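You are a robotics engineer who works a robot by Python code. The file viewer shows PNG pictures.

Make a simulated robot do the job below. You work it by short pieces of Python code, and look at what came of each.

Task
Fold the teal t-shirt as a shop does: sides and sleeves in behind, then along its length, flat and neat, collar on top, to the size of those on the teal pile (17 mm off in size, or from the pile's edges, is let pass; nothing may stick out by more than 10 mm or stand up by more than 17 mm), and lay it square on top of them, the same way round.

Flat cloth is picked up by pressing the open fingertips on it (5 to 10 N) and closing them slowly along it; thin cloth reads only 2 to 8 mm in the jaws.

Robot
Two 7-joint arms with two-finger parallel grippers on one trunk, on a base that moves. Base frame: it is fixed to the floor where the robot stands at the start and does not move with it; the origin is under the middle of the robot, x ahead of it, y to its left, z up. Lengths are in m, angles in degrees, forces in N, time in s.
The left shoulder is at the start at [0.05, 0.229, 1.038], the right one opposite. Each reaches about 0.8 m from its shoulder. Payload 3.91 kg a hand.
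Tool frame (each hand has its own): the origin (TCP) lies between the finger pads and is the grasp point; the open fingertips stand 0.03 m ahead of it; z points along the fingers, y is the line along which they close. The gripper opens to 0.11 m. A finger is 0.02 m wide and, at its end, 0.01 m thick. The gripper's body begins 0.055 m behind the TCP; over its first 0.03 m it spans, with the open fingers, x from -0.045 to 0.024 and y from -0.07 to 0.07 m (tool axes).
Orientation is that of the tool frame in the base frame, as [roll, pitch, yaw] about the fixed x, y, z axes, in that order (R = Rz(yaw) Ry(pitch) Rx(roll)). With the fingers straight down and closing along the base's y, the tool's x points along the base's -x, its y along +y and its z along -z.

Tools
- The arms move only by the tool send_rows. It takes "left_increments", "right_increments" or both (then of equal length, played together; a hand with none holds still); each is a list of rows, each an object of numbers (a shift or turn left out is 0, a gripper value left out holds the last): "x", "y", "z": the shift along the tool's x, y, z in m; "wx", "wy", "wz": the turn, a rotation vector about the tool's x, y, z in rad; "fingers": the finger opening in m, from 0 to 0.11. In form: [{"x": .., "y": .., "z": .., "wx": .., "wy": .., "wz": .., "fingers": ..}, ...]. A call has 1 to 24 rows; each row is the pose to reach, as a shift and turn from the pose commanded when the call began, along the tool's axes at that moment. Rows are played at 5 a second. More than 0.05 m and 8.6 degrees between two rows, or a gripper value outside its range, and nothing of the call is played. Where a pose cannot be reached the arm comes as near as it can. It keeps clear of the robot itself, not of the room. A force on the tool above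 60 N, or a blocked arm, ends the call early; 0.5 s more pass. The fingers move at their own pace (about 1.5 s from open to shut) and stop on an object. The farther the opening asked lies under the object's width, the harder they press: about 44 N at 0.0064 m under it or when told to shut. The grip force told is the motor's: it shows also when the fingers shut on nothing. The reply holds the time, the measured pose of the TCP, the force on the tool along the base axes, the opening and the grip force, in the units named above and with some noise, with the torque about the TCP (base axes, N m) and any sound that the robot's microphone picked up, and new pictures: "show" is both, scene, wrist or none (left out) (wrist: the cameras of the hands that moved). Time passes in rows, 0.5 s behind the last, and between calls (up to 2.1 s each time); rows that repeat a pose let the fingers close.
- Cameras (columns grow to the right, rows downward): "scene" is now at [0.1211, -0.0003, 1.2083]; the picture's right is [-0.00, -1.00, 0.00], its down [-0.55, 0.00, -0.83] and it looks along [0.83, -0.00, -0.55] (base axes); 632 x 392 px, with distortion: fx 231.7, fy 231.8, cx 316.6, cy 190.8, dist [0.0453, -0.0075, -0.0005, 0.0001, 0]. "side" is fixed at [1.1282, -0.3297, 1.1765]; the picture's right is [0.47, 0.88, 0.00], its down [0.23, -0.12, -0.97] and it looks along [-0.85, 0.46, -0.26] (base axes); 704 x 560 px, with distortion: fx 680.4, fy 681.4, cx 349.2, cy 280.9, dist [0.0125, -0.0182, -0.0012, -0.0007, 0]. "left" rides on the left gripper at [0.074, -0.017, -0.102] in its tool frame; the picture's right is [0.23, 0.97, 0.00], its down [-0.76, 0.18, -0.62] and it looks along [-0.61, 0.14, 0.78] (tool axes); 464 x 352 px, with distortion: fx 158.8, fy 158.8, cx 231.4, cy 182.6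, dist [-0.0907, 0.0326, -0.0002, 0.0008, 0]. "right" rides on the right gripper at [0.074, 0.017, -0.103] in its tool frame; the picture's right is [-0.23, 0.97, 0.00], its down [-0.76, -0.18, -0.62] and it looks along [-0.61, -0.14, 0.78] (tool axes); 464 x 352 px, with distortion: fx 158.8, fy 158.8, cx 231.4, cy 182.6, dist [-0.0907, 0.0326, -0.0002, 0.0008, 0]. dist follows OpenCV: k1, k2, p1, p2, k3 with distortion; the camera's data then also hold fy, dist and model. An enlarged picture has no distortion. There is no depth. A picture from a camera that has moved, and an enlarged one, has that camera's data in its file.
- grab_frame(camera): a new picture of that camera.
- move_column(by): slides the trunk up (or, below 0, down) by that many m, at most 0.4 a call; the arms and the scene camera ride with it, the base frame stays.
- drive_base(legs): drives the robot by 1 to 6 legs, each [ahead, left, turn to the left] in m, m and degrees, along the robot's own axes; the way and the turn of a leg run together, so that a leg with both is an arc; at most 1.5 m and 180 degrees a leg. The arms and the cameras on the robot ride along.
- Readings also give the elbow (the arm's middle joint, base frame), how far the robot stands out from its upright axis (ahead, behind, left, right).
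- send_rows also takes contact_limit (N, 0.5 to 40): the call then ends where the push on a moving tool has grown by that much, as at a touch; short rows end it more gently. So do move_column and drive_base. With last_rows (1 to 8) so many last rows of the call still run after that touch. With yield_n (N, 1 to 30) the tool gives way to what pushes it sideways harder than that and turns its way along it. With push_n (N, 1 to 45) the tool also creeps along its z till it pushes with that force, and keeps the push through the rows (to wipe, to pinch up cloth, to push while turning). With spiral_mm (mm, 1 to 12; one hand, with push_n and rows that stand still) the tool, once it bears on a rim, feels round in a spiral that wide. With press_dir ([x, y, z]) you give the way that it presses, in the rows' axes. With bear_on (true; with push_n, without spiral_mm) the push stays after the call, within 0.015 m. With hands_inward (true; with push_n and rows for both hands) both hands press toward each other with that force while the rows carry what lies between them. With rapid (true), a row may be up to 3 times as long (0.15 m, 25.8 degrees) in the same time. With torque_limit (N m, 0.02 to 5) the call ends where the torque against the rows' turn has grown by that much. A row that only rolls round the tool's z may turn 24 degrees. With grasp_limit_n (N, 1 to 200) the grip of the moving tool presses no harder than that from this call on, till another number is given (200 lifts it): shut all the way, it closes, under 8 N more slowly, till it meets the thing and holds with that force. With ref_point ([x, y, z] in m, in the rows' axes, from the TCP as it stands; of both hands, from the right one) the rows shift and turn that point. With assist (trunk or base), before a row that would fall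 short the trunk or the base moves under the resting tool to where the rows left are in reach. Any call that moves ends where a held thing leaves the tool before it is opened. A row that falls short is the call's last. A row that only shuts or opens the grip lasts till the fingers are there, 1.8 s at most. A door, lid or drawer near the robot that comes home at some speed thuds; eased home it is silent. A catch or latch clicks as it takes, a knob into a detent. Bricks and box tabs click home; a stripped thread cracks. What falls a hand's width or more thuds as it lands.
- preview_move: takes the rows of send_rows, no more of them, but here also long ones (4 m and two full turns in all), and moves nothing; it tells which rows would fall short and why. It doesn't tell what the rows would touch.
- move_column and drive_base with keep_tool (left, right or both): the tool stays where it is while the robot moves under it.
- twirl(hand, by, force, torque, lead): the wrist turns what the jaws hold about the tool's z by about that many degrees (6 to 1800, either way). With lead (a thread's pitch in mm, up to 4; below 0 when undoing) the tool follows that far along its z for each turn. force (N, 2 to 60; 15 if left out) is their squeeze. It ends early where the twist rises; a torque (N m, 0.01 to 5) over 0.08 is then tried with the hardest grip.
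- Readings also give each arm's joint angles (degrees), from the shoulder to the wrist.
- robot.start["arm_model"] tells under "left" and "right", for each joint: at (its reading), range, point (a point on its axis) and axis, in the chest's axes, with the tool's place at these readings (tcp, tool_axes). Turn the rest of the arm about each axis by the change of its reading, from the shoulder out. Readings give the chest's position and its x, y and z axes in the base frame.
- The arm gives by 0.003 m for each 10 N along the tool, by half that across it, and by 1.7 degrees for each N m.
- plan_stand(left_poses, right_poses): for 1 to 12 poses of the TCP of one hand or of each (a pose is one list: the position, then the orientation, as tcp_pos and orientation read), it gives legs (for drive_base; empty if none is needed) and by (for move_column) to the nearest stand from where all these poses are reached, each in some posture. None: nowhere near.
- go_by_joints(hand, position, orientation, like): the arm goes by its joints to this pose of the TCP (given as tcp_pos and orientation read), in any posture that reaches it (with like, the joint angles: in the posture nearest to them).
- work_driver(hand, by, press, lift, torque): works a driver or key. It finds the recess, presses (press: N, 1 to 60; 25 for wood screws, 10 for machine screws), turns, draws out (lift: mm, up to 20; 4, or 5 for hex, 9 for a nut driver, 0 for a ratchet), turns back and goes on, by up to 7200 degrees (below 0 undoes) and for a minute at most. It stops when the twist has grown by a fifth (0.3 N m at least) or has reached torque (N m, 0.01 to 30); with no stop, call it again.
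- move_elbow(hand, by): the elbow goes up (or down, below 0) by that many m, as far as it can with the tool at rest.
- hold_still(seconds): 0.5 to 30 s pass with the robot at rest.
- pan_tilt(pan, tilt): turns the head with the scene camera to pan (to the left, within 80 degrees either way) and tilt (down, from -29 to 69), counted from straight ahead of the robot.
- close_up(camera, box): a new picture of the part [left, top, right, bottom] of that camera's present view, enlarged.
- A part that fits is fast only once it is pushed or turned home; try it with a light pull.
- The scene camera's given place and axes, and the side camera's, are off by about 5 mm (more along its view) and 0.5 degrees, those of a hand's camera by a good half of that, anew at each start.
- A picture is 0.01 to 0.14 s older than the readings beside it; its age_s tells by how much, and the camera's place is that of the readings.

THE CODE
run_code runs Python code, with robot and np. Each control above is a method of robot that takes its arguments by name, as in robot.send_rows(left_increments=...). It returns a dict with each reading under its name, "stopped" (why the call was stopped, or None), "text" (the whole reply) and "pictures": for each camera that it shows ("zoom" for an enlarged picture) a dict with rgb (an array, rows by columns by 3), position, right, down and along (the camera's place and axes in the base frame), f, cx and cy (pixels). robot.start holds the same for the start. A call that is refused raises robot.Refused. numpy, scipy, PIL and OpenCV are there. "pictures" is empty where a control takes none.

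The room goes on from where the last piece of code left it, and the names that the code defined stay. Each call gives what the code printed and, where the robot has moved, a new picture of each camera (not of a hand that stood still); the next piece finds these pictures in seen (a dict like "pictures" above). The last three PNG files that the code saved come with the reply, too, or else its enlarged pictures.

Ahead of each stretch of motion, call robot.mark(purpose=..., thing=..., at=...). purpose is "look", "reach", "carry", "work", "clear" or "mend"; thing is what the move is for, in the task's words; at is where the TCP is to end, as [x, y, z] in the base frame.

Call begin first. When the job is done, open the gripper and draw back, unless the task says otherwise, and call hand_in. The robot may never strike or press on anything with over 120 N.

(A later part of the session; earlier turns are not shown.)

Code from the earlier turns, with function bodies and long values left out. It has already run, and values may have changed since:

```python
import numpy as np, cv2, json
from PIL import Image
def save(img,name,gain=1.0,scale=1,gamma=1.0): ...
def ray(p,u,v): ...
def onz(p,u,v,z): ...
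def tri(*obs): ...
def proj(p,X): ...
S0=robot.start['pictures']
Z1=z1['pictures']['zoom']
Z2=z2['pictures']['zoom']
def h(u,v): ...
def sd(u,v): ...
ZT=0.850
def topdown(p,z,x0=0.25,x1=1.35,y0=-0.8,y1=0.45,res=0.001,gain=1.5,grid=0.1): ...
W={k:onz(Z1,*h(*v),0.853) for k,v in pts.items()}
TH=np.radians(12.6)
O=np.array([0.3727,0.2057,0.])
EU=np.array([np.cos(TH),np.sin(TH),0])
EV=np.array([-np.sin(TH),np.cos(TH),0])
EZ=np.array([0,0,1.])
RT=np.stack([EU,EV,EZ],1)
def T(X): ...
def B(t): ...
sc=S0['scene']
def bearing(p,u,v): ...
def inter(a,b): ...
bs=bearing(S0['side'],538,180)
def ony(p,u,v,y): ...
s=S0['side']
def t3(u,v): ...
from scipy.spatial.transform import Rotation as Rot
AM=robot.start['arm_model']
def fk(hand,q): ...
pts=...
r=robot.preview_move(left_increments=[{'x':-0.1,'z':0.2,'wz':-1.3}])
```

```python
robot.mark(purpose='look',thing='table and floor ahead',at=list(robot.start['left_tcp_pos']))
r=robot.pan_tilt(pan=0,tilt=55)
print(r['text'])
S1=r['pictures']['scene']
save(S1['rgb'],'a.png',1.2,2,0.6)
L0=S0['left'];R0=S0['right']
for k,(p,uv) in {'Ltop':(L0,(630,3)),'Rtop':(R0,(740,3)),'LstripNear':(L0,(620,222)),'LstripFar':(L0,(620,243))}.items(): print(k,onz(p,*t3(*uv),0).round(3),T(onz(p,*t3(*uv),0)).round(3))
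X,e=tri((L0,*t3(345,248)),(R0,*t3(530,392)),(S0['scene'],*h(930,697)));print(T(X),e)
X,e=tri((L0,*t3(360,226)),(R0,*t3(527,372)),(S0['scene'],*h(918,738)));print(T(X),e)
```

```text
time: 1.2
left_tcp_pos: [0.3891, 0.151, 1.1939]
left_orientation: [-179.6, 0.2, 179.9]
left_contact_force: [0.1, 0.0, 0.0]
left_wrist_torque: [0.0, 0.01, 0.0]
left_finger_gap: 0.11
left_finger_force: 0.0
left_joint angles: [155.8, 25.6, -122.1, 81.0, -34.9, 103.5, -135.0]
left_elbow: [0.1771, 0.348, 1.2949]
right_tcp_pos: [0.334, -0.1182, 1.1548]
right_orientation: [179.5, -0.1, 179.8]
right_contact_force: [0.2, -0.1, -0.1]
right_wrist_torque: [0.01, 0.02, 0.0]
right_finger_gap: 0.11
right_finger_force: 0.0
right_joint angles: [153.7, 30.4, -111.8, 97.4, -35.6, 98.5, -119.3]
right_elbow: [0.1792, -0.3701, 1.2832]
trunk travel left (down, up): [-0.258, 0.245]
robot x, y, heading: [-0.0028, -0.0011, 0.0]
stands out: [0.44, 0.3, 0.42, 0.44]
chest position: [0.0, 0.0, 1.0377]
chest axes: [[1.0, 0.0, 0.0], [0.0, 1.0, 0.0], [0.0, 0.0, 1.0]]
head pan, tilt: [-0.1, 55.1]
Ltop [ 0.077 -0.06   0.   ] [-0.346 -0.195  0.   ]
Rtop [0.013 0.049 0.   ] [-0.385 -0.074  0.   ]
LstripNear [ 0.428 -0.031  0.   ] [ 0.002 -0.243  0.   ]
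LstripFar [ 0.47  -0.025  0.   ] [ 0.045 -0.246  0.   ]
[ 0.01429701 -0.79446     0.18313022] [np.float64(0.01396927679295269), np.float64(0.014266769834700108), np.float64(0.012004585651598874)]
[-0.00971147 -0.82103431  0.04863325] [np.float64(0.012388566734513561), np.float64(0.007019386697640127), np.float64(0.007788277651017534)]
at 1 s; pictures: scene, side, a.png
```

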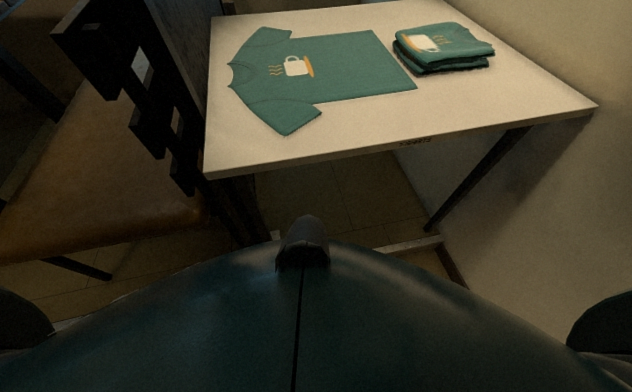

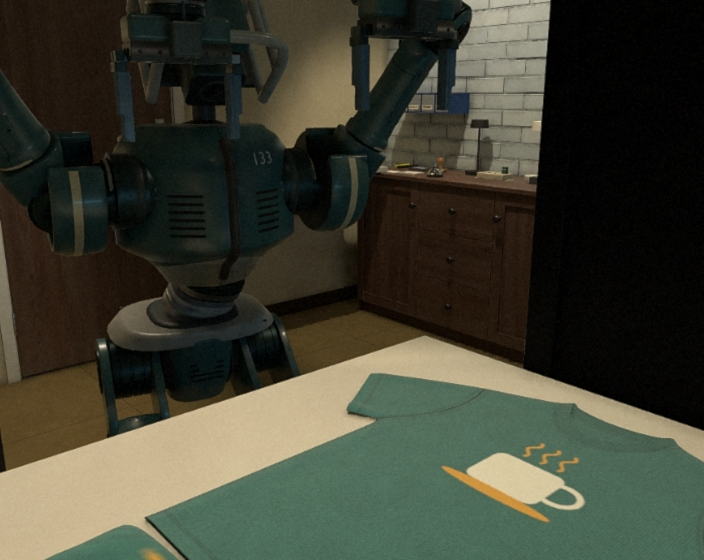

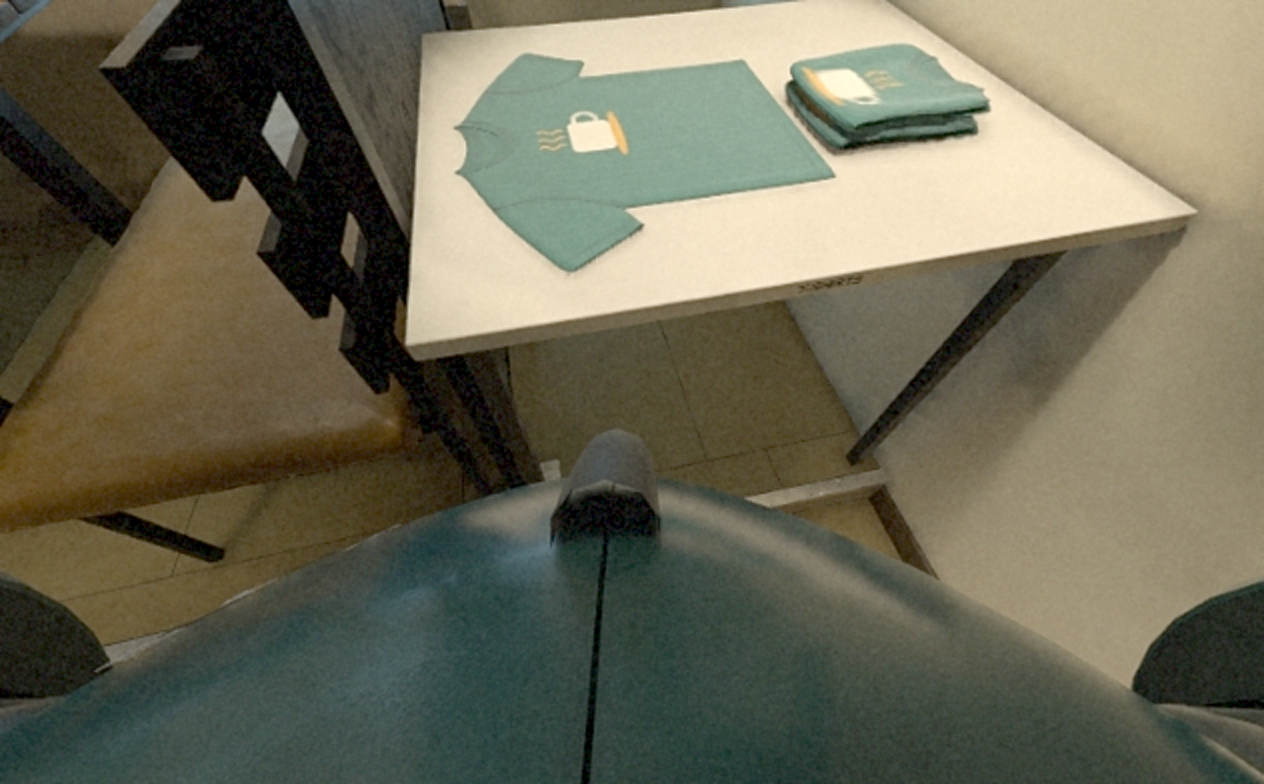

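```python
def Rtool(xdir,zdir=(0,0,-1)):
    z=np.array(zdir,float);z/=np.linalg.norm(z);x=np.array(xdir,float);x=x-z*(x@z);x/=np.linalg.norm(x)
    return np.stack([x,np.cross(z,x),z],1)   # in table axes
def pose6(t,Rt): return list(map(float,B(t)))+list(map(float,Rot.from_matrix(RT@Rt).as_euler('xyz',degrees=True)))
for u in (0.22,0.35,0.42,0.5,0.6):
    r=robot.plan_stand(left_poses=[pose6([u,-0.085,0.88],Rtool([0,-1,0]))],right_poses=[pose6([u,-0.475,0.88],Rtool([0,1,0]))])
    print(u,r['text'])
    if r.get('legs'):
        l=r['legs'][0];print(T([l[0],l[1],0]))
save(robot.close_up(camera='right',box=[170,0,340,80])['pictures']['zoom']['rgb'],'a.png',1.5,2,0.6)
save(robot.close_up(camera='left',box=[130,0,300,90])['pictures']['zoom']['rgb'],'b.png',1.5,2,0.6)
```

```text
0.22 legs: [[0.075, 0.0, 0.0]]
by: 0.0
[-0.33540248 -0.13580483  0.        ]
0.35 legs: None
by: None
0.42 legs: None
by: None
0.5 legs: None
by: None
0.6 legs: None
by: None
at 1 s; pictures: scene, side, a.png, b.png
```

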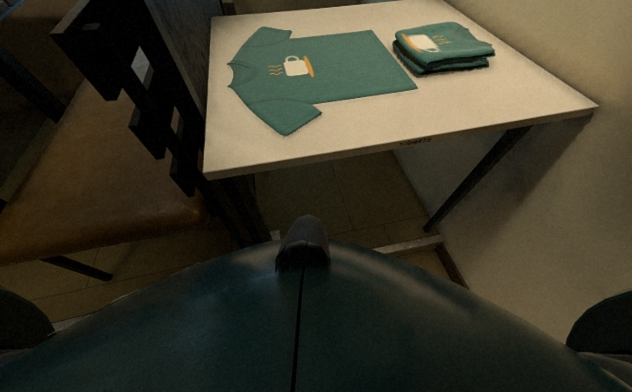

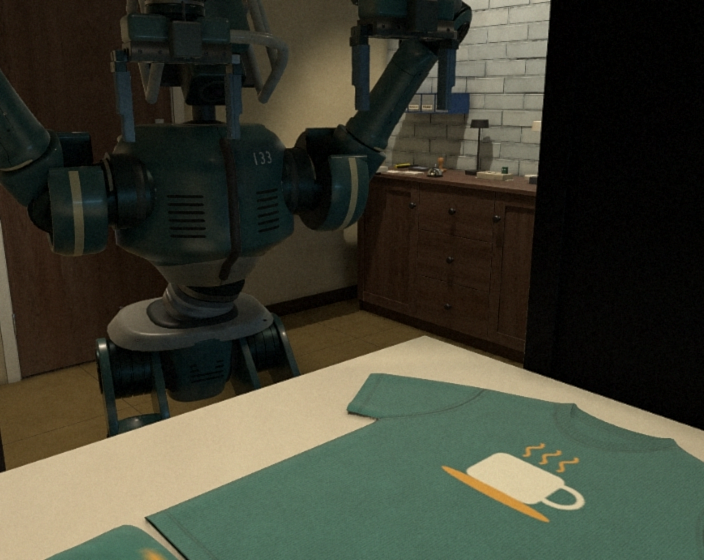

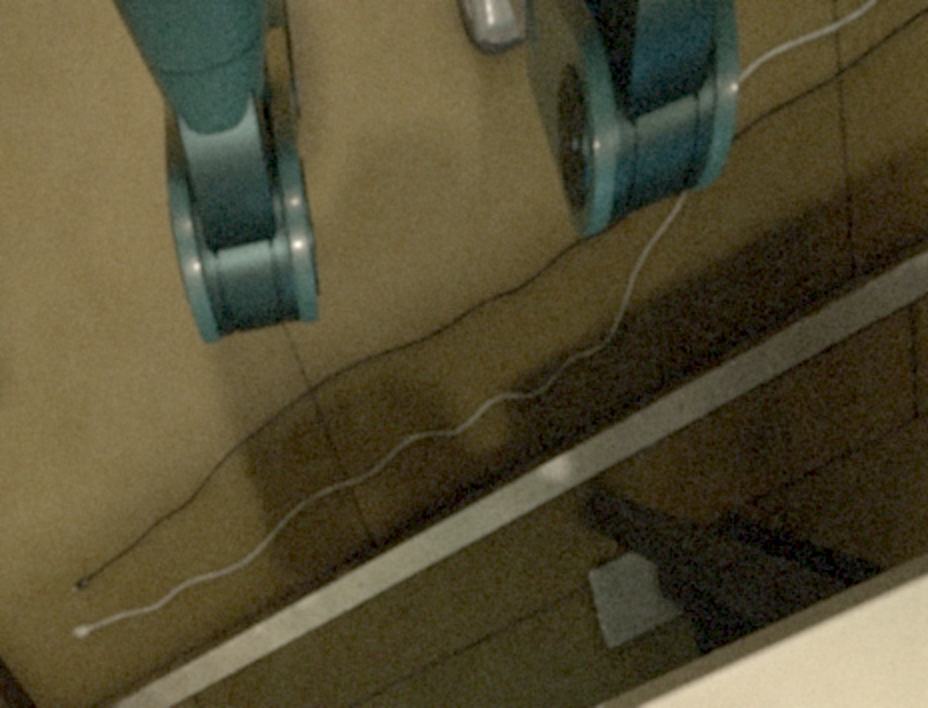

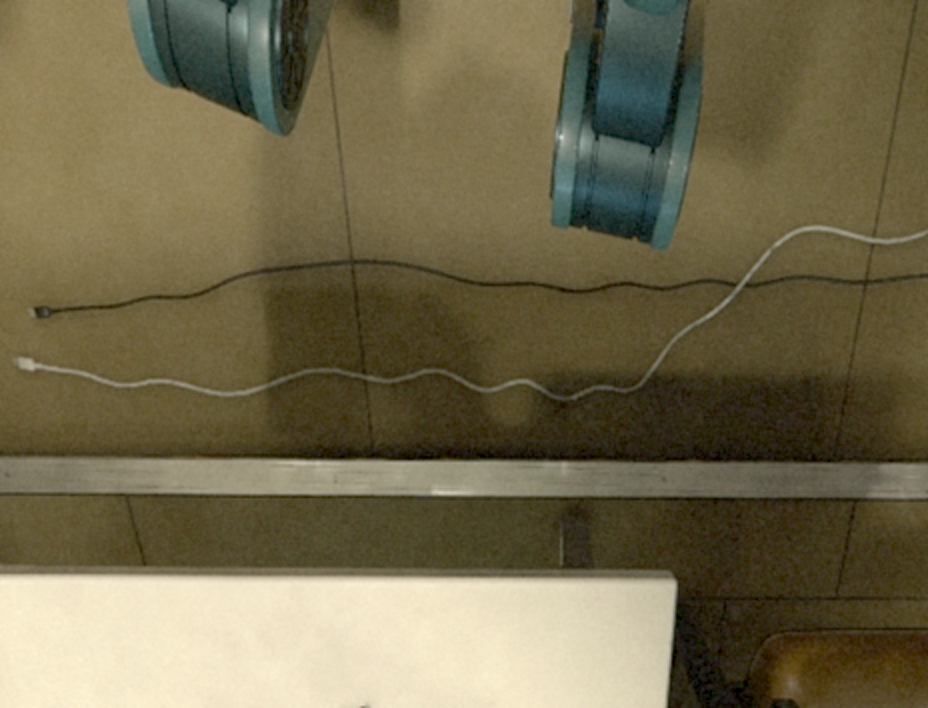

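```python
for v in (-0.085,-0.3):
  for u in (0.25,0.3,0.35,0.42,0.5,0.6):
    r=robot.plan_stand(left_poses=[pose6([u,v,0.88],Rtool([0,-1,0]))])
    l=r.get('legs');print('L',u,v,l,r.get('by'),T([l[0][0],l[0][1],0]).round(3) if l else '')
for u in (0.25,0.3,0.35,0.42,0.5):
    r=robot.plan_stand(right_poses=[pose6([u,-0.475,0.88],Rtool([0,1,0]))])
    l=r.get('legs');print('R',u,l,r.get('by'),T([l[0][0],l[0][1],0]).round(3) if l else '')
```

```text
L 0.25 -0.085 [[0.075, 0.0, 0.0], [0.0, 0.0, -15.0]] 0.0 [-0.335 -0.136  0.   ]
L 0.3 -0.085 [[0.075, 0.0, 0.0], [0.0, 0.0, -30.0]] 0.0 [-0.335 -0.136  0.   ]
L 0.35 -0.085 [[0.075, 0.0, 0.0], [0.0, 0.0, -30.0]] 0.0 [-0.335 -0.136  0.   ]
L 0.42 -0.085 [[0.075, 0.075, 0.0], [0.0, 0.0, -60.0]] 0.0 [-0.319 -0.063  0.   ]
L 0.5 -0.085 None None 
L 0.6 -0.085 None None 
L 0.25 -0.3 [[0.075, -0.075, 0.0], [0.0, 0.0, -30.0]] 0.0 [-0.352 -0.209  0.   ]
L 0.3 -0.3 [[0.15, -0.3, 0.0], [0.0, 0.0, -15.0]] 0.0 [-0.328 -0.445  0.   ]
L 0.35 -0.3 [[0.075, 0.0, 0.0], [0.0, 0.0, -60.0]] 0.0 [-0.335 -0.136  0.   ]
L 0.42 -0.3 [[0.075, -0.075, 0.0], [0.0, 0.0, -60.0]] 0.0 [-0.352 -0.209  0.   ]
L 0.5 -0.3 None None 
L 0.6 -0.3 None None 
R 0.25 [[0.075, 0.0, 0.0], [0.0, 0.0, 30.0]] 0.0 [-0.335 -0.136  0.   ]
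R 0.3 [[0.075, 0.0, 0.0], [0.0, 0.0, 60.0]] 0.0 [-0.335 -0.136  0.   ]
R 0.35 [[0.15, -0.3, 0.0], [0.0, 0.0, 60.0]] 0.0 [-0.328 -0.445  0.   ]
R 0.42 [[0.15, -0.3, 0.0], [0.0, 0.0, 90.0]] 0.0 [-0.328 -0.445  0.   ]
R 0.5 None None
at 1 s; pictures: scene, side
```

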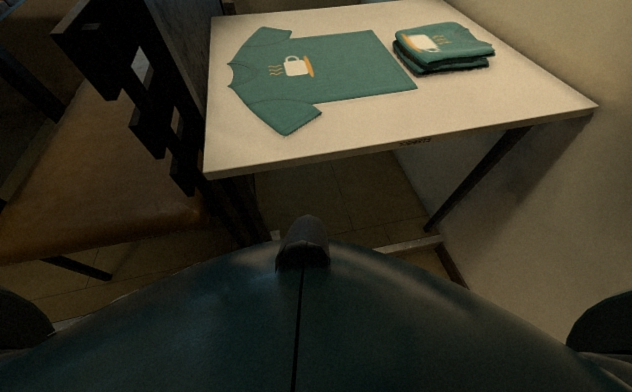

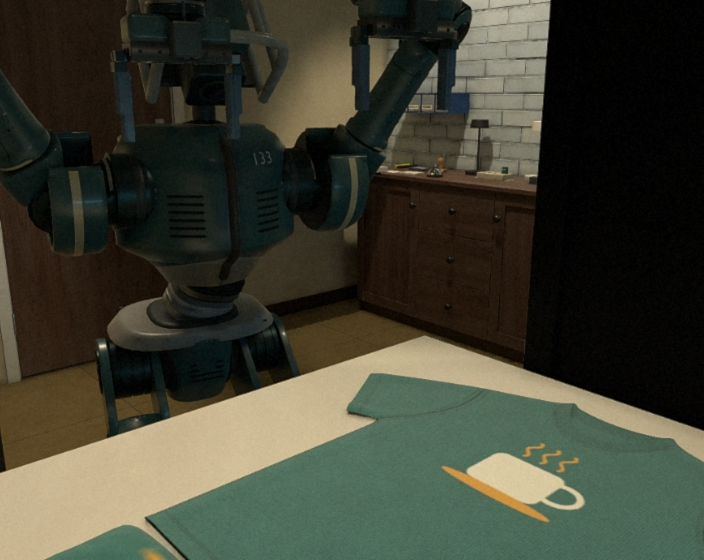

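```python
X,e=tri((S0['scene'],*h(185,330)),(R0,*t3(1318,330)));print('chair top',T(X),e)
X,e=tri((S0['scene'],*h(185,330)),(L0,*t3(950,525)));print('chair top',T(X),e)
last=r=robot.hold_still(seconds=0.5) if False else None
def base_leg(cur,u,v,hd):
    x,y,a=cur;t=B([u,v,0])[:2]-np.array([x,y]);c,s=np.cos(np.radians(a)),np.sin(np.radians(a))
    return [float(c*t[0]+s*t[1]),float(-s*t[0]+c*t[1]),float(12.6+hd-a)]
cur=robot.start['robot x, y, heading']
leg=base_leg(cur,-0.42,-0.36,0);print(leg)
robot.mark(purpose='reach',thing='teal t-shirt',at=list(map(float,B([0.22,-0.085,0.88]))))
r=robot.move_column(by=0.14);print(r['time'],r['chest position'])
r=robot.drive_base(legs=[[leg[0],leg[1],0.0],[0,0,leg[2]]]);print(r['text'])
print(T(list(r['robot x, y, heading'][:2])+[0]))
```

```text
chair top [-0.02051563 -0.01041394  1.06867594] [np.float64(0.04724351125918165), np.float64(0.04724351125918166)]
chair top [0.11420831 0.11938964 1.03518743] [np.float64(0.002065091329174738), np.float64(0.0020650913291746817)]
[0.04414652688848139, -0.23615019568449697, 12.6]
3.5 [0.0002, -0.0, 1.1779]
time: 9.5
left_tcp_pos: [0.4135, 0.0185, 1.3336]
left_orientation: [-179.6, 0.2, 179.9]
left_contact_force: [-0.1, 0.0, 0.1]
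left_wrist_torque: [-0.01, -0.02, 0.01]
left_finger_gap: 0.11
left_finger_force: 0.0
left_joint angles: [155.8, 25.6, -122.1, 81.0, -34.9, 103.5, -135.0]
left_elbow: [0.202, 0.215, 1.4351]
right_tcp_pos: [0.3586, -0.2502, 1.295]
right_orientation: [179.5, -0.1, 179.8]
right_contact_force: [-0.1, 0.0, -0.1]
right_wrist_torque: [0.0, -0.01, 0.01]
right_finger_gap: 0.11
right_finger_force: 0.1
right_joint angles: [153.6, 30.4, -111.7, 97.4, -35.6, 98.5, -119.3]
right_elbow: [0.204, -0.5019, 1.423]
trunk travel left (down, up): [-0.398, 0.105]
robot x, y, heading: [0.0217, -0.1352, 0.2]
stands out: [0.44, 0.3, 0.42, 0.44]
chest position: [0.0243, -0.1322, 1.1777]
chest axes: [[1.0, 0.0001, 0.0], [-0.0001, 1.0, 0.0], [0.0, 0.0, 1.0]]
head pan, tilt: [-0.1, 55.1]
stops so far: 1
stopped in leg 1: the robot was blocked (the scanner: something stands in the base's way); the commanded pose is now the measured one
[-0.41691181 -0.25612175  0.        ]
at 9 s; pictures: scene, right, left, side
```

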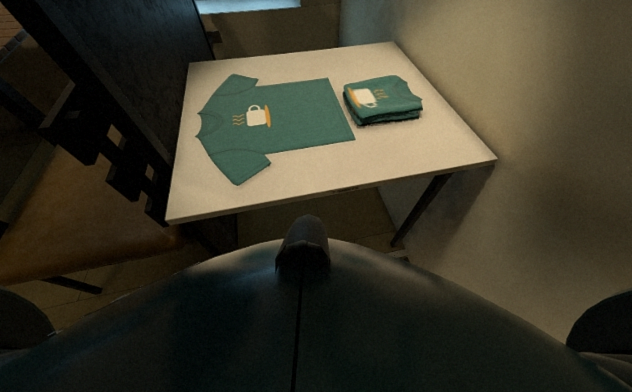

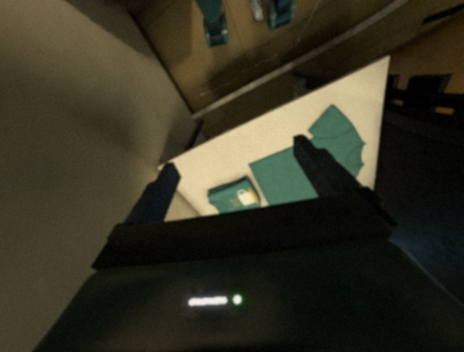

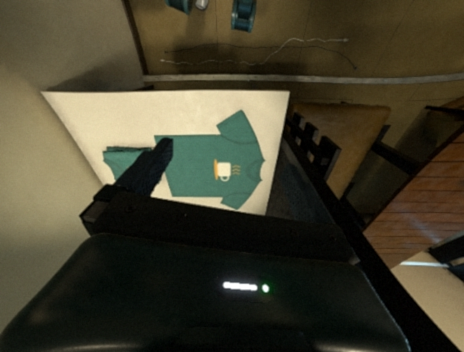

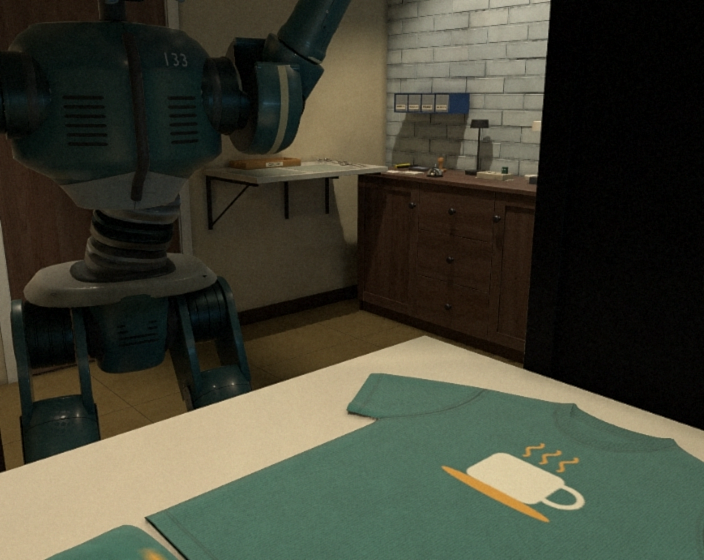

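```python
def tdT(p,z,u0=-0.1,u1=0.75,v0=-0.9,v1=0.1,res=0.001,gain=1.5,grid=0.1,gamma=1.0):
    us=np.arange(u1,u0,-res);vs=np.arange(v1,v0,-res)
    U,V=np.meshgrid(us,vs,indexing='ij')
    P=B(np.stack([U.ravel(),V.ravel(),np.full(U.size,z)],1))
    uv=proj(p,P).astype(np.float32)
    D=(P-p['position']);c=(D@p['along'])/np.linalg.norm(D,axis=1)
    uv[c<0.35]=-10
    im=cv2.remap(p['rgb'],uv[:,0].reshape(U.shape),uv[:,1].reshape(U.shape),cv2.INTER_CUBIC)
    im=(np.clip(im*float(gain)/255,0,1)**gamma*255).astype(np.uint8).copy()
    if grid:
        ov=im.copy()
        for x in np.arange(np.ceil(u0/grid)*grid,u1,grid):
            r=int(round((u1-x)/res));cv2.line(ov,(0,r),(im.shape[1],r),(255,0,0),1)
        for y in np.arange(np.ceil(v0/grid)*grid,v1,grid):
            c=int(round((v1-y)/res));cv2.line(ov,(c,0),(c,im.shape[0]),(255,0,0),1)
        im=cv2.addWeighted(ov,0.4,im,0.6,0)
        for x in np.arange(np.ceil(u0/grid)*grid,u1,grid): cv2.putText(im,'%.2f'%x,(2,int(round((u1-x)/res))-2),0,0.45,(0,0,255),1)
        for y in np.arange(np.ceil(v0/grid)*grid,v1,grid): cv2.putText(im,'%.2f'%y,(int(round((v1-y)/res))+2,12),0,0.45,(0,0,255),1)
    return im
def put(im,n): Image.fromarray(im).save(n)
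S2=dict(seen)
put(tdT(S2['right'],0,-1.0,0.3,-1.1,0.5,0.0015,1.5,0.1,0.7),'a.png')
put(tdT(S2['left'],0,-1.0,0.3,-1.1,0.5,0.0015,1.5,0.1,0.7),'b.png')
zz=robot.close_up(camera='right',box=[100,0,330,170])['pictures']['zoom'];save(zz['rgb'],'c.png',1.5,2,0.6)
```

```text
at 9 s; pictures: a.png, b.png, c.png
```

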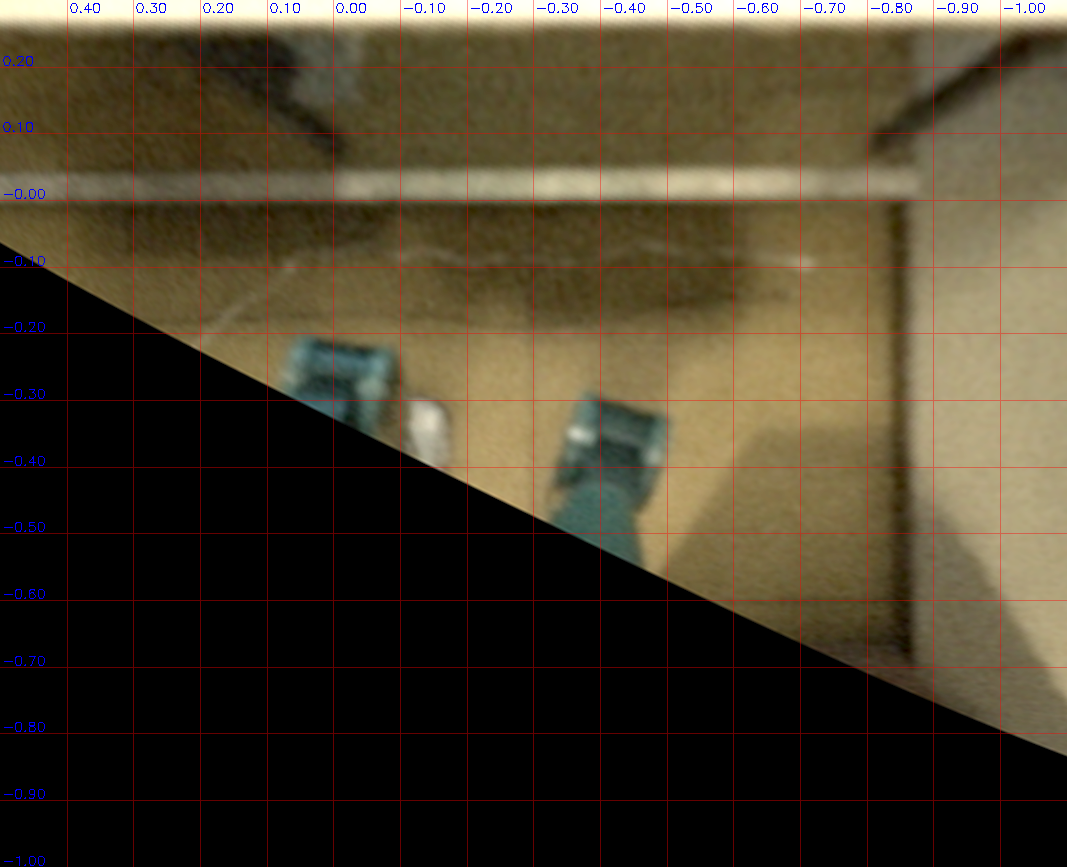

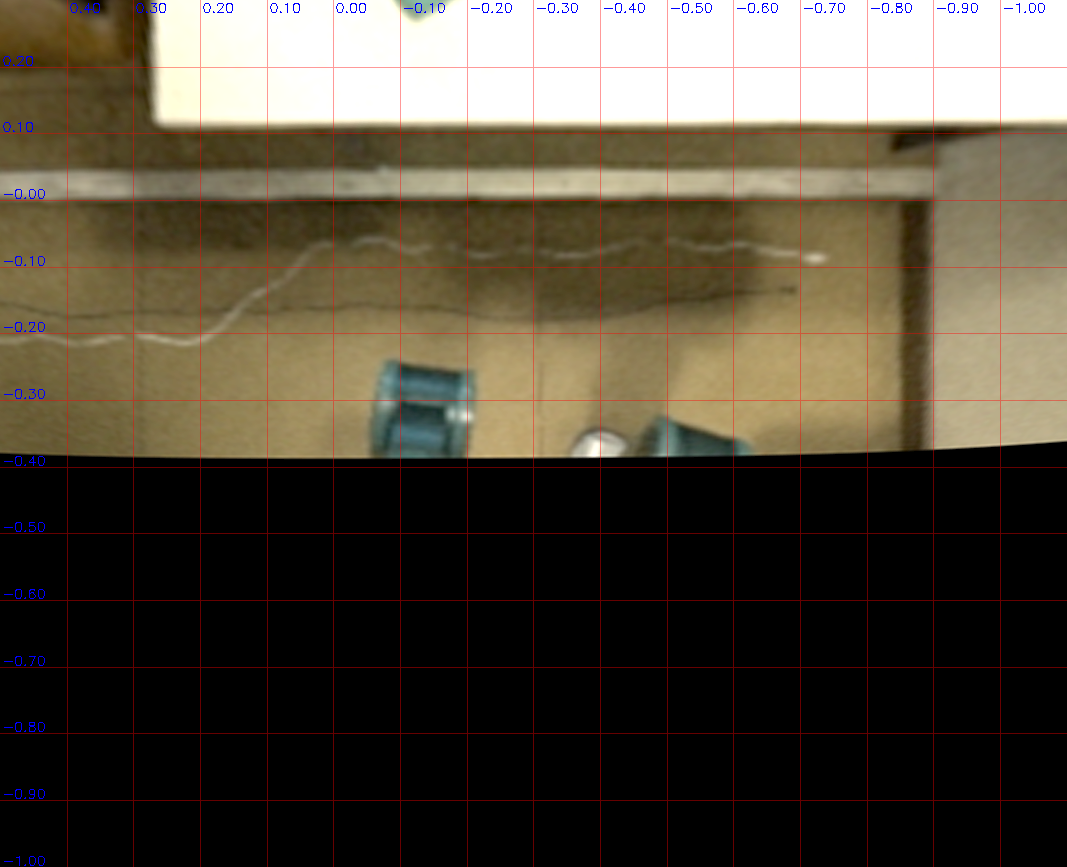

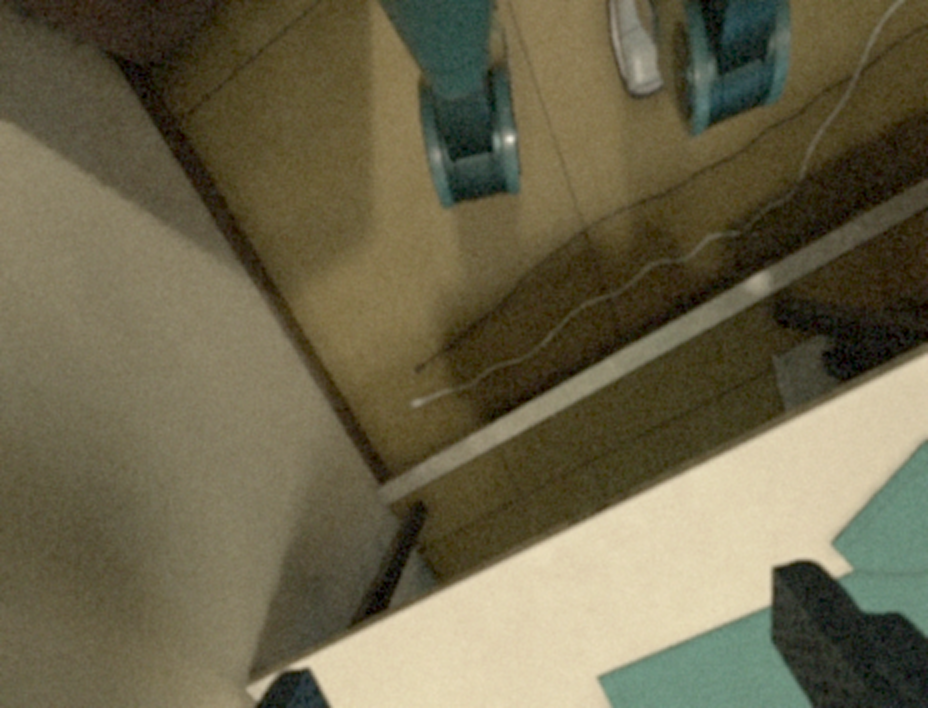

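```python
cur=r['robot x, y, heading']
leg=base_leg(cur,-0.325,-0.275,0);print(leg)
t0=r['time']
r=robot.drive_base(legs=[leg]);print(r['text']);print(r['time']-t0)
print(T(list(r['robot x, y, heading'][:2])+[0]))
```

```text
[0.09382154916767196, 0.0012988466026054126, 12.4]
time: 11.0
left_tcp_pos: [0.4658, 0.1117, 1.3334]
left_orientation: [-179.5, 0.2, -167.5]
left_contact_force: [-0.2, 0.1, 0.1]
left_wrist_torque: [-0.02, -0.04, 0.01]
left_finger_gap: 0.11
left_finger_force: 0.1
left_joint angles: [155.8, 25.6, -122.1, 81.0, -34.9, 103.5, -135.0]
left_elbow: [0.2159, 0.2571, 1.4351]
right_tcp_pos: [0.4708, -0.1625, 1.2951]
right_orientation: [179.5, -0.1, -167.6]
right_contact_force: [-0.1, -0.1, -0.1]
right_wrist_torque: [0.02, -0.03, 0.01]
right_finger_gap: 0.11
right_finger_force: 0.0
right_joint angles: [153.6, 30.4, -111.7, 97.4, -35.6, 98.5, -119.3]
right_elbow: [0.375, -0.442, 1.423]
trunk travel left (down, up): [-0.398, 0.105]
robot x, y, heading: [0.1186, -0.1224, 12.5]
stands out: [0.44, 0.3, 0.42, 0.44]
chest position: [0.1191, -0.1204, 1.1778]
chest axes: [[0.9759, 0.2184, -0.0004], [-0.2184, 0.9759, -0.0002], [0.0004, 0.0003, 1.0]]
head pan, tilt: [-0.1, 55.1]
stops so far: 1
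1.5
[-0.31955325 -0.26476809  0.        ]
at 11 s; pictures: scene, right, left, side
```

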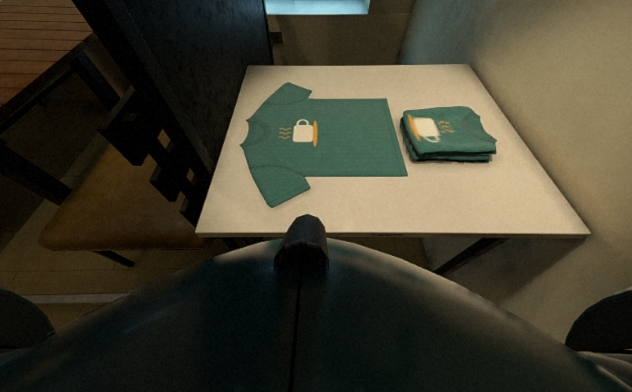

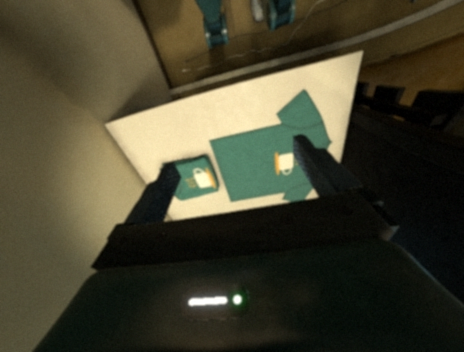

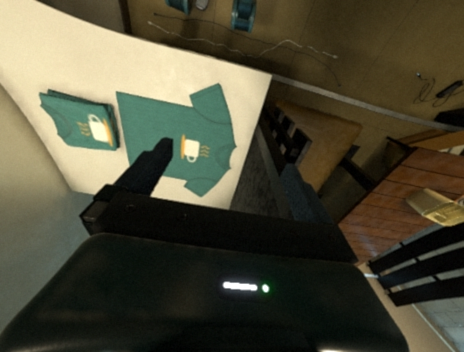

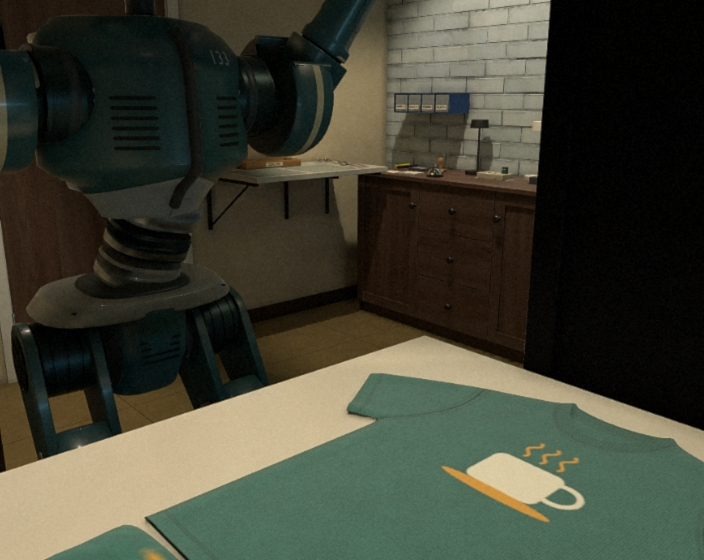

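```python
S3=dict(seen)
P3s=robot.close_up(camera='scene',box=[392,95,508,170])['pictures']['zoom']
P3l=robot.close_up(camera='left',box=[30,80,130,160])['pictures']['zoom']
P3r=robot.close_up(camera='right',box=[155,140,235,205])['pictures']['zoom']
H3s=robot.close_up(camera='scene',box=[215,72,435,215])['pictures']['zoom']
cur=r['robot x, y, heading']
leg=base_leg(cur,-0.245,-0.36,0);print(leg)
t0=r['time']
r=robot.drive_base(legs=[leg]);print(r['text']);print(r['time']-t0)
print(T(list(r['robot x, y, heading'][:2])+[0]))
save(P3s['rgb'],'a.png',1.8,2);save(P3l['rgb'],'b.png',1.2,2);save(P3r['rgb'],'c.png',1.3,2)
```

```text
[0.0747193441102345, -0.09510164310405046, 0.09999999999999964]
time: 14.2
left_tcp_pos: [0.4885, 0.093, 1.3337]
left_orientation: [-179.6, 0.2, -167.5]
left_contact_force: [0.3, 0.2, 0.1]
left_wrist_torque: [-0.03, 0.04, 0.0]
left_finger_gap: 0.11
left_finger_force: 0.1
left_joint angles: [155.8, 25.6, -122.1, 81.0, -34.9, 103.5, -135.0]
left_elbow: [0.2389, 0.2391, 1.435]
right_tcp_pos: [0.4934, -0.1814, 1.2949]
right_orientation: [179.5, -0.1, -167.5]
right_contact_force: [0.0, 0.0, -0.2]
right_wrist_torque: [-0.01, -0.01, 0.0]
right_finger_gap: 0.11
right_finger_force: 0.1
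right_joint angles: [153.6, 30.4, -111.7, 97.4, -35.6, 98.5, -119.3]
right_elbow: [0.3981, -0.461, 1.423]
trunk travel left (down, up): [-0.398, 0.105]
robot x, y, heading: [0.1431, -0.1405, 12.9]
stands out: [0.44, 0.3, 0.42, 0.44]
chest position: [0.1418, -0.1391, 1.1779]
chest axes: [[0.9758, 0.2185, 0.0], [-0.2185, 0.9758, 0.0], [0.0, 0.0, 1.0]]
head pan, tilt: [-0.1, 55.1]
stops so far: 2
stopped in leg 1: the robot was blocked (the scanner: something stands in the base's way); the commanded pose is now the measured one
3.1999999999999993
[-0.29959168 -0.28777669  0.        ]
at 14 s; pictures: scene, right, left, side, a.png, b.png, c.png
```

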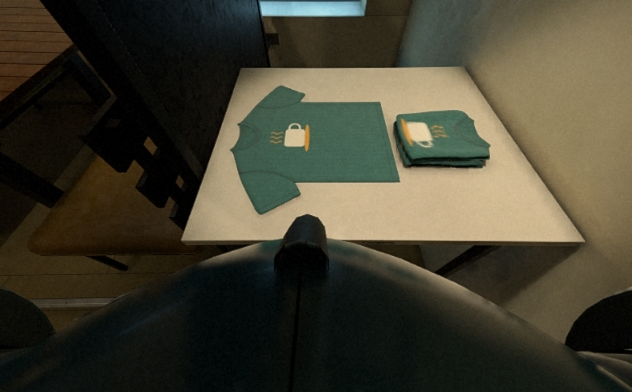

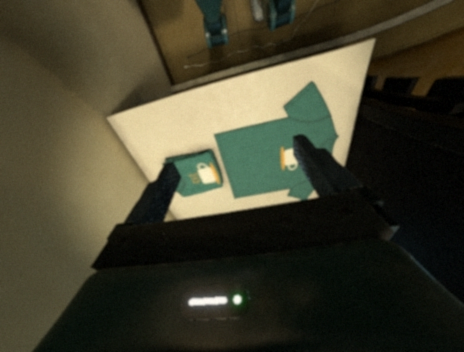

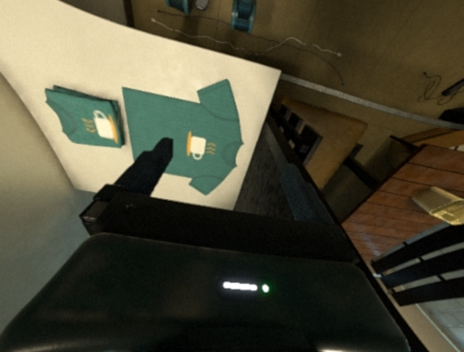

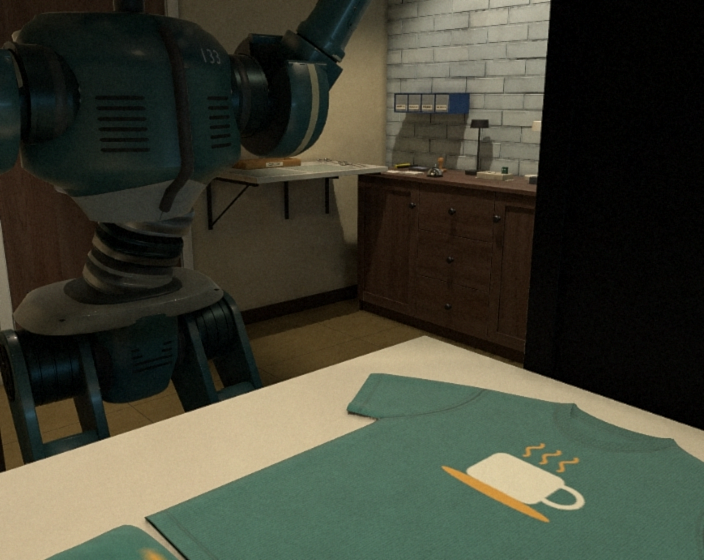

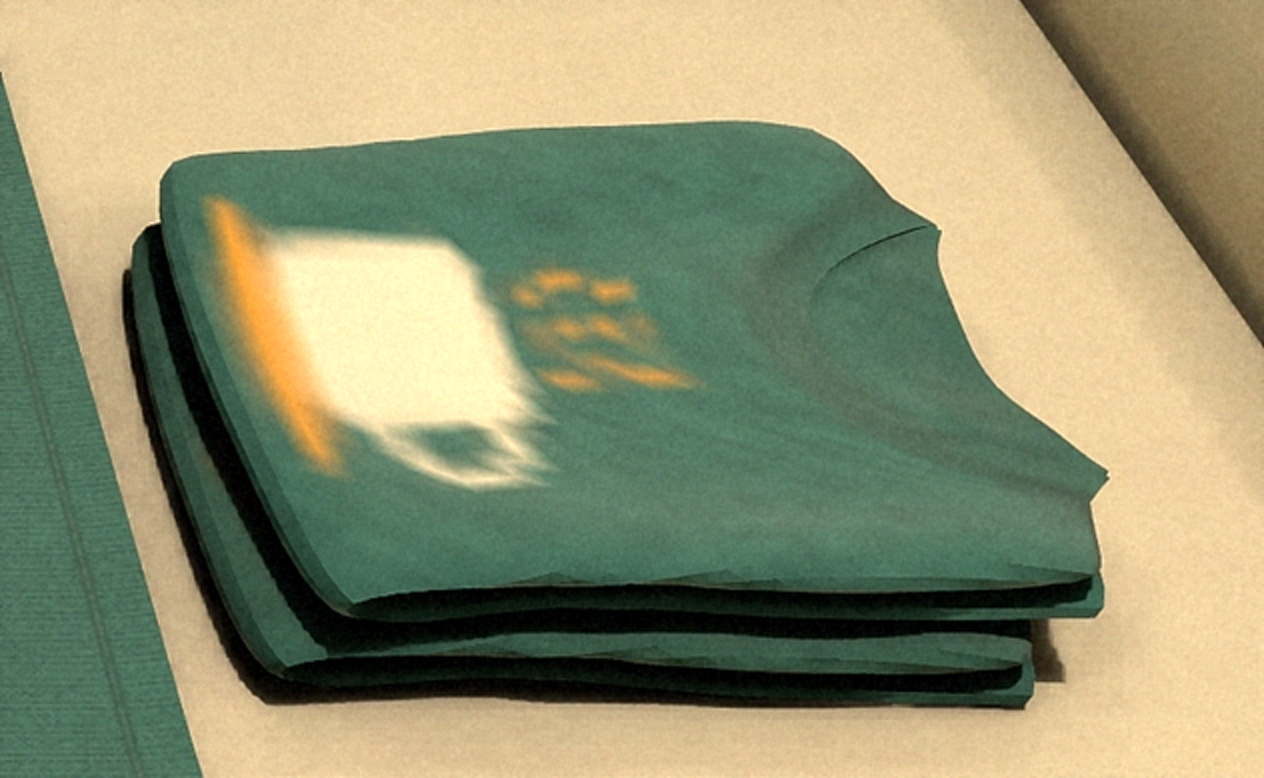

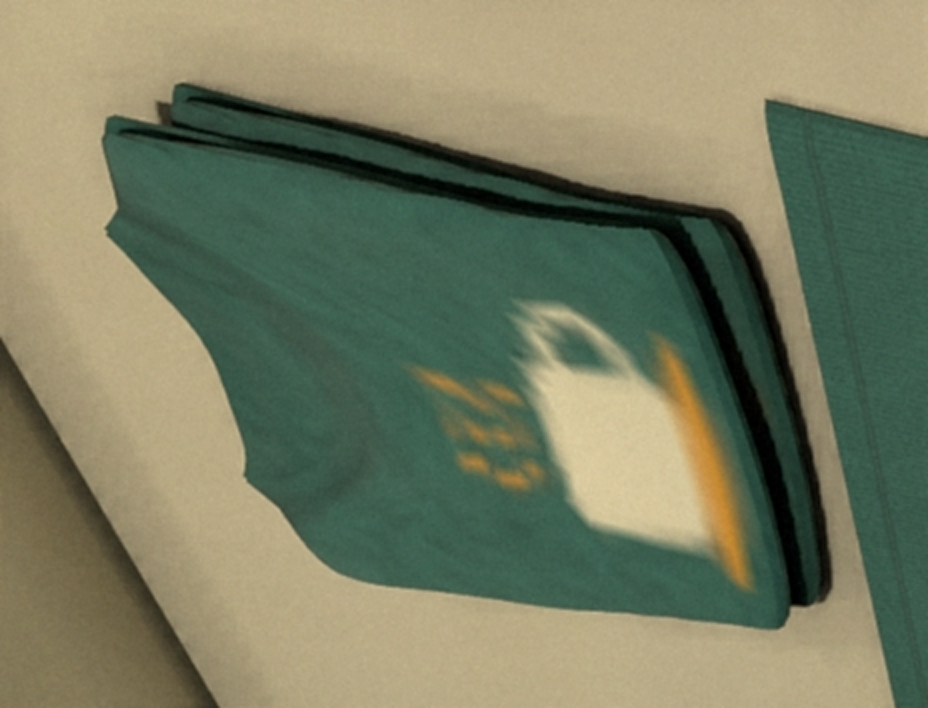

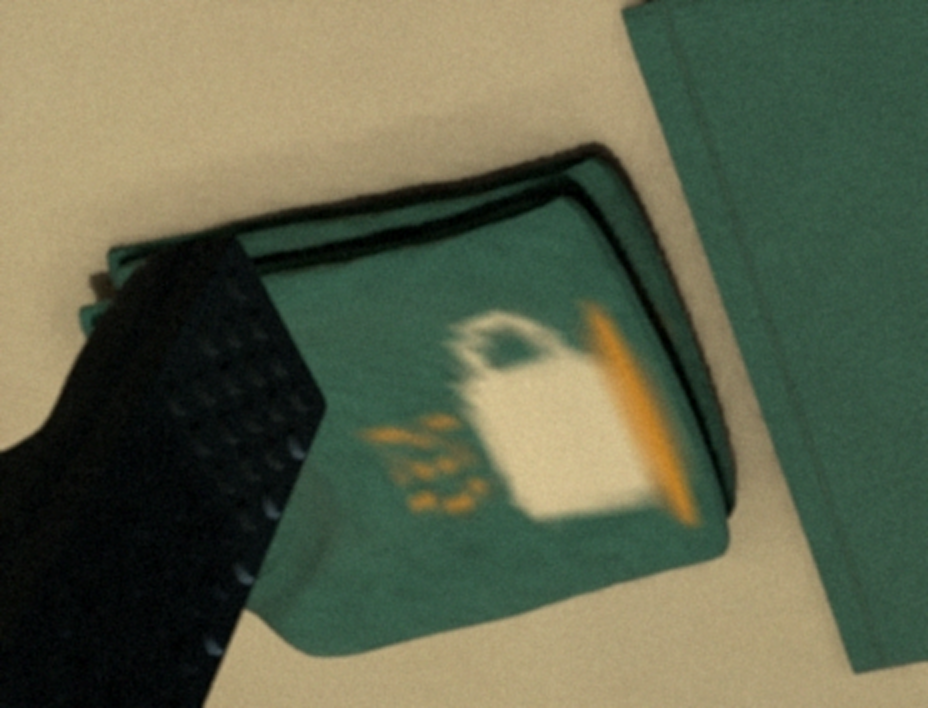

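```python
S4=dict(seen)
obs={'colF':[(P3s,938,230),(P3l,246,478)],'colN':[(P3s,1108,473),(P3l,106,232)],'NRtop':[(P3s,1097,575),(P3l,106,137)],'NRhem':[(P3s,1103,612),(P3l,108,118)],
'NLtop':[(P3s,352,605),(P3l,655,231),(P3r,565,197)],'sauN':[(P3s,335,472),(P3l,657,337),(P3r,588,302)],'sauF':[(P3s,210,198),(P3l,750,588),(P3r,695,525)],
'FL':[(P3s,175,162),(P3l,782,627),(P3r,724,555)],'NLlow':[(P3s,285,670),(P3l,712,220),(P3r,592,160)],'NRlow':[(P3s,1027,706),(P3l,177,86),(P3r,112,248)],'steam':[(P3s,697,384),(P3l,413,370),(P3r,362,434)]}
for k,o in obs.items():
    X,e=tri(*[(p,*h(u,v)) for p,u,v in o]);print(k,T(X).round(4),np.round(e,4))
X,e=tri((P3l,*h(766,100)),(P3r,*h(623,10)));print('hemN',T(X),e)
put(np.hstack([tdT(p,0.89,0.17,0.47,-0.8,-0.48,0.0007,g,0.05) for p,g in ((P3s,1.8),(P3l,1.2),(P3r,1.3))]),'a.png')
H4=robot.close_up(camera='scene',box=[205,76,425,220])['pictures']['zoom']
put(tdT(H4,0.853,0.0,0.65,-0.55,0.03,0.0006,1.8,0.05),'b.png')
```

```text
colF [ 0.3597 -0.7432  0.8738] [0.0021 0.0021]
colN [ 0.2592 -0.7477  0.8747] [0.0021 0.0021]
NRtop [ 0.2207 -0.7272  0.8763] [0.0023 0.0023]
NRhem [ 0.217  -0.7331  0.8669] [0.0024 0.0024]
NLtop [ 0.203  -0.529   0.8834] [0.001  0.0037 0.0032]
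sauN [ 0.2412 -0.5325  0.8918] [0.0011 0.0045 0.0034]
sauF [ 0.351  -0.5258  0.8903] [0.0004 0.0036 0.0033]
FL [ 0.3722 -0.5206  0.8859] [0.0013 0.0029 0.0032]
NLlow [ 0.202  -0.5211  0.8614] [0.001  0.0037 0.0027]
NRlow [ 0.1996 -0.7123  0.8525] [0.0025 0.0065 0.0046]
steam [ 0.2809 -0.6387  0.8858] [0.0015 0.0045 0.0039]
hemN [ 0.15318478 -0.49287988  0.85859903] [np.float64(0.003209197410435338), np.float64(0.0032091974104355354)]
at 14 s; pictures: a.png, b.png
```

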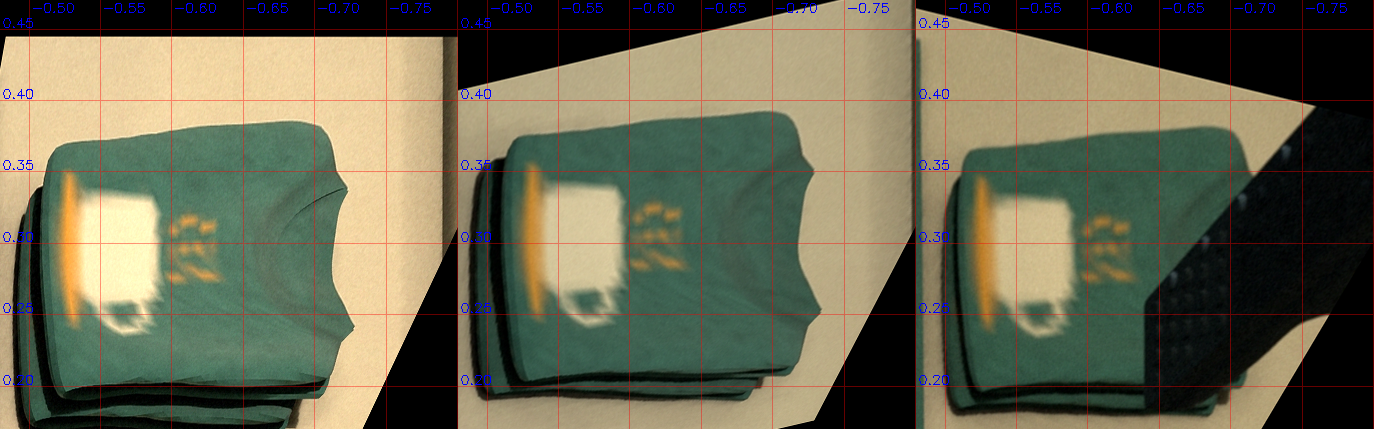

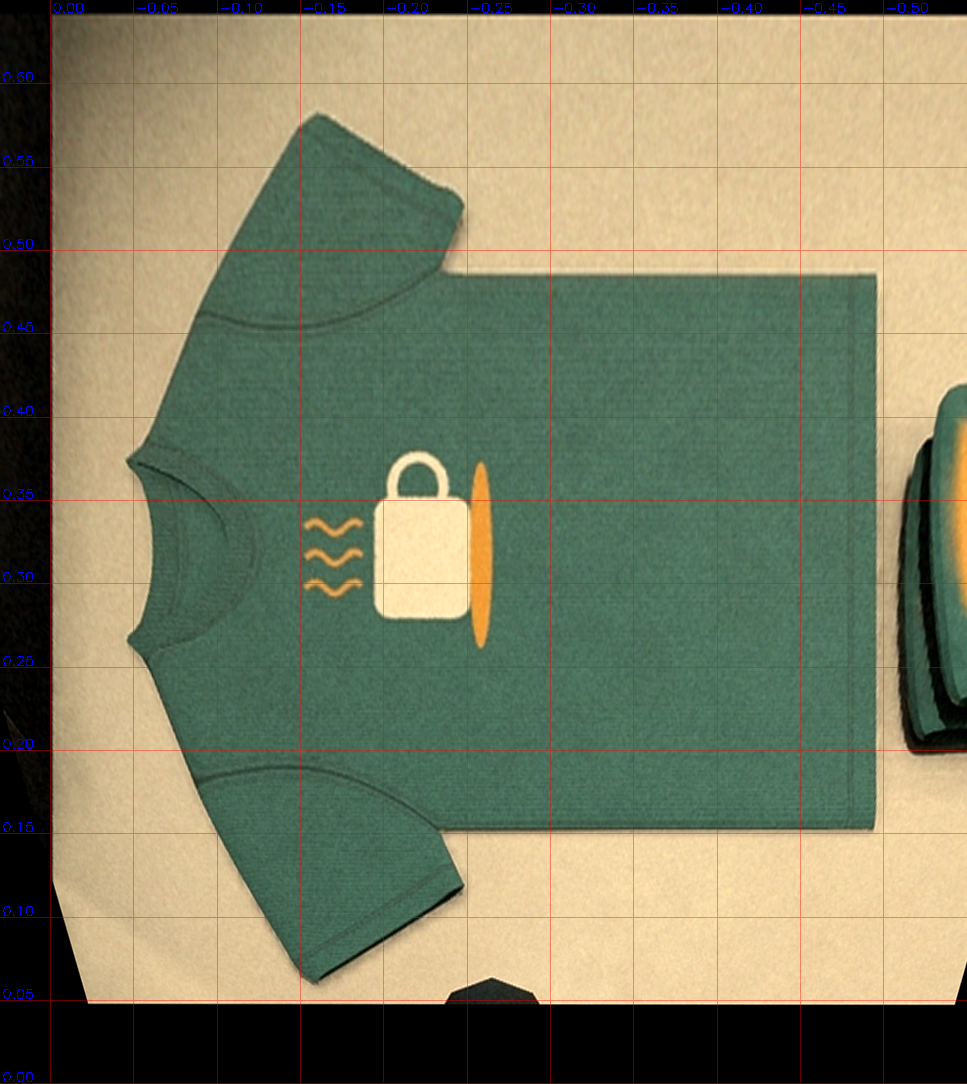

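```python
save(S4['scene']['rgb'][:260,:330],'a.png',1.5,4,0.5)
save(S4['left']['rgb'][40:260,200:440],'b.png',1.5,5,0.5)
save(S4['right']['rgb'][20:260,300:464],'c.png',1.5,5,0.5)
```

```text
at 14 s; pictures: a.png, b.png, c.png
```

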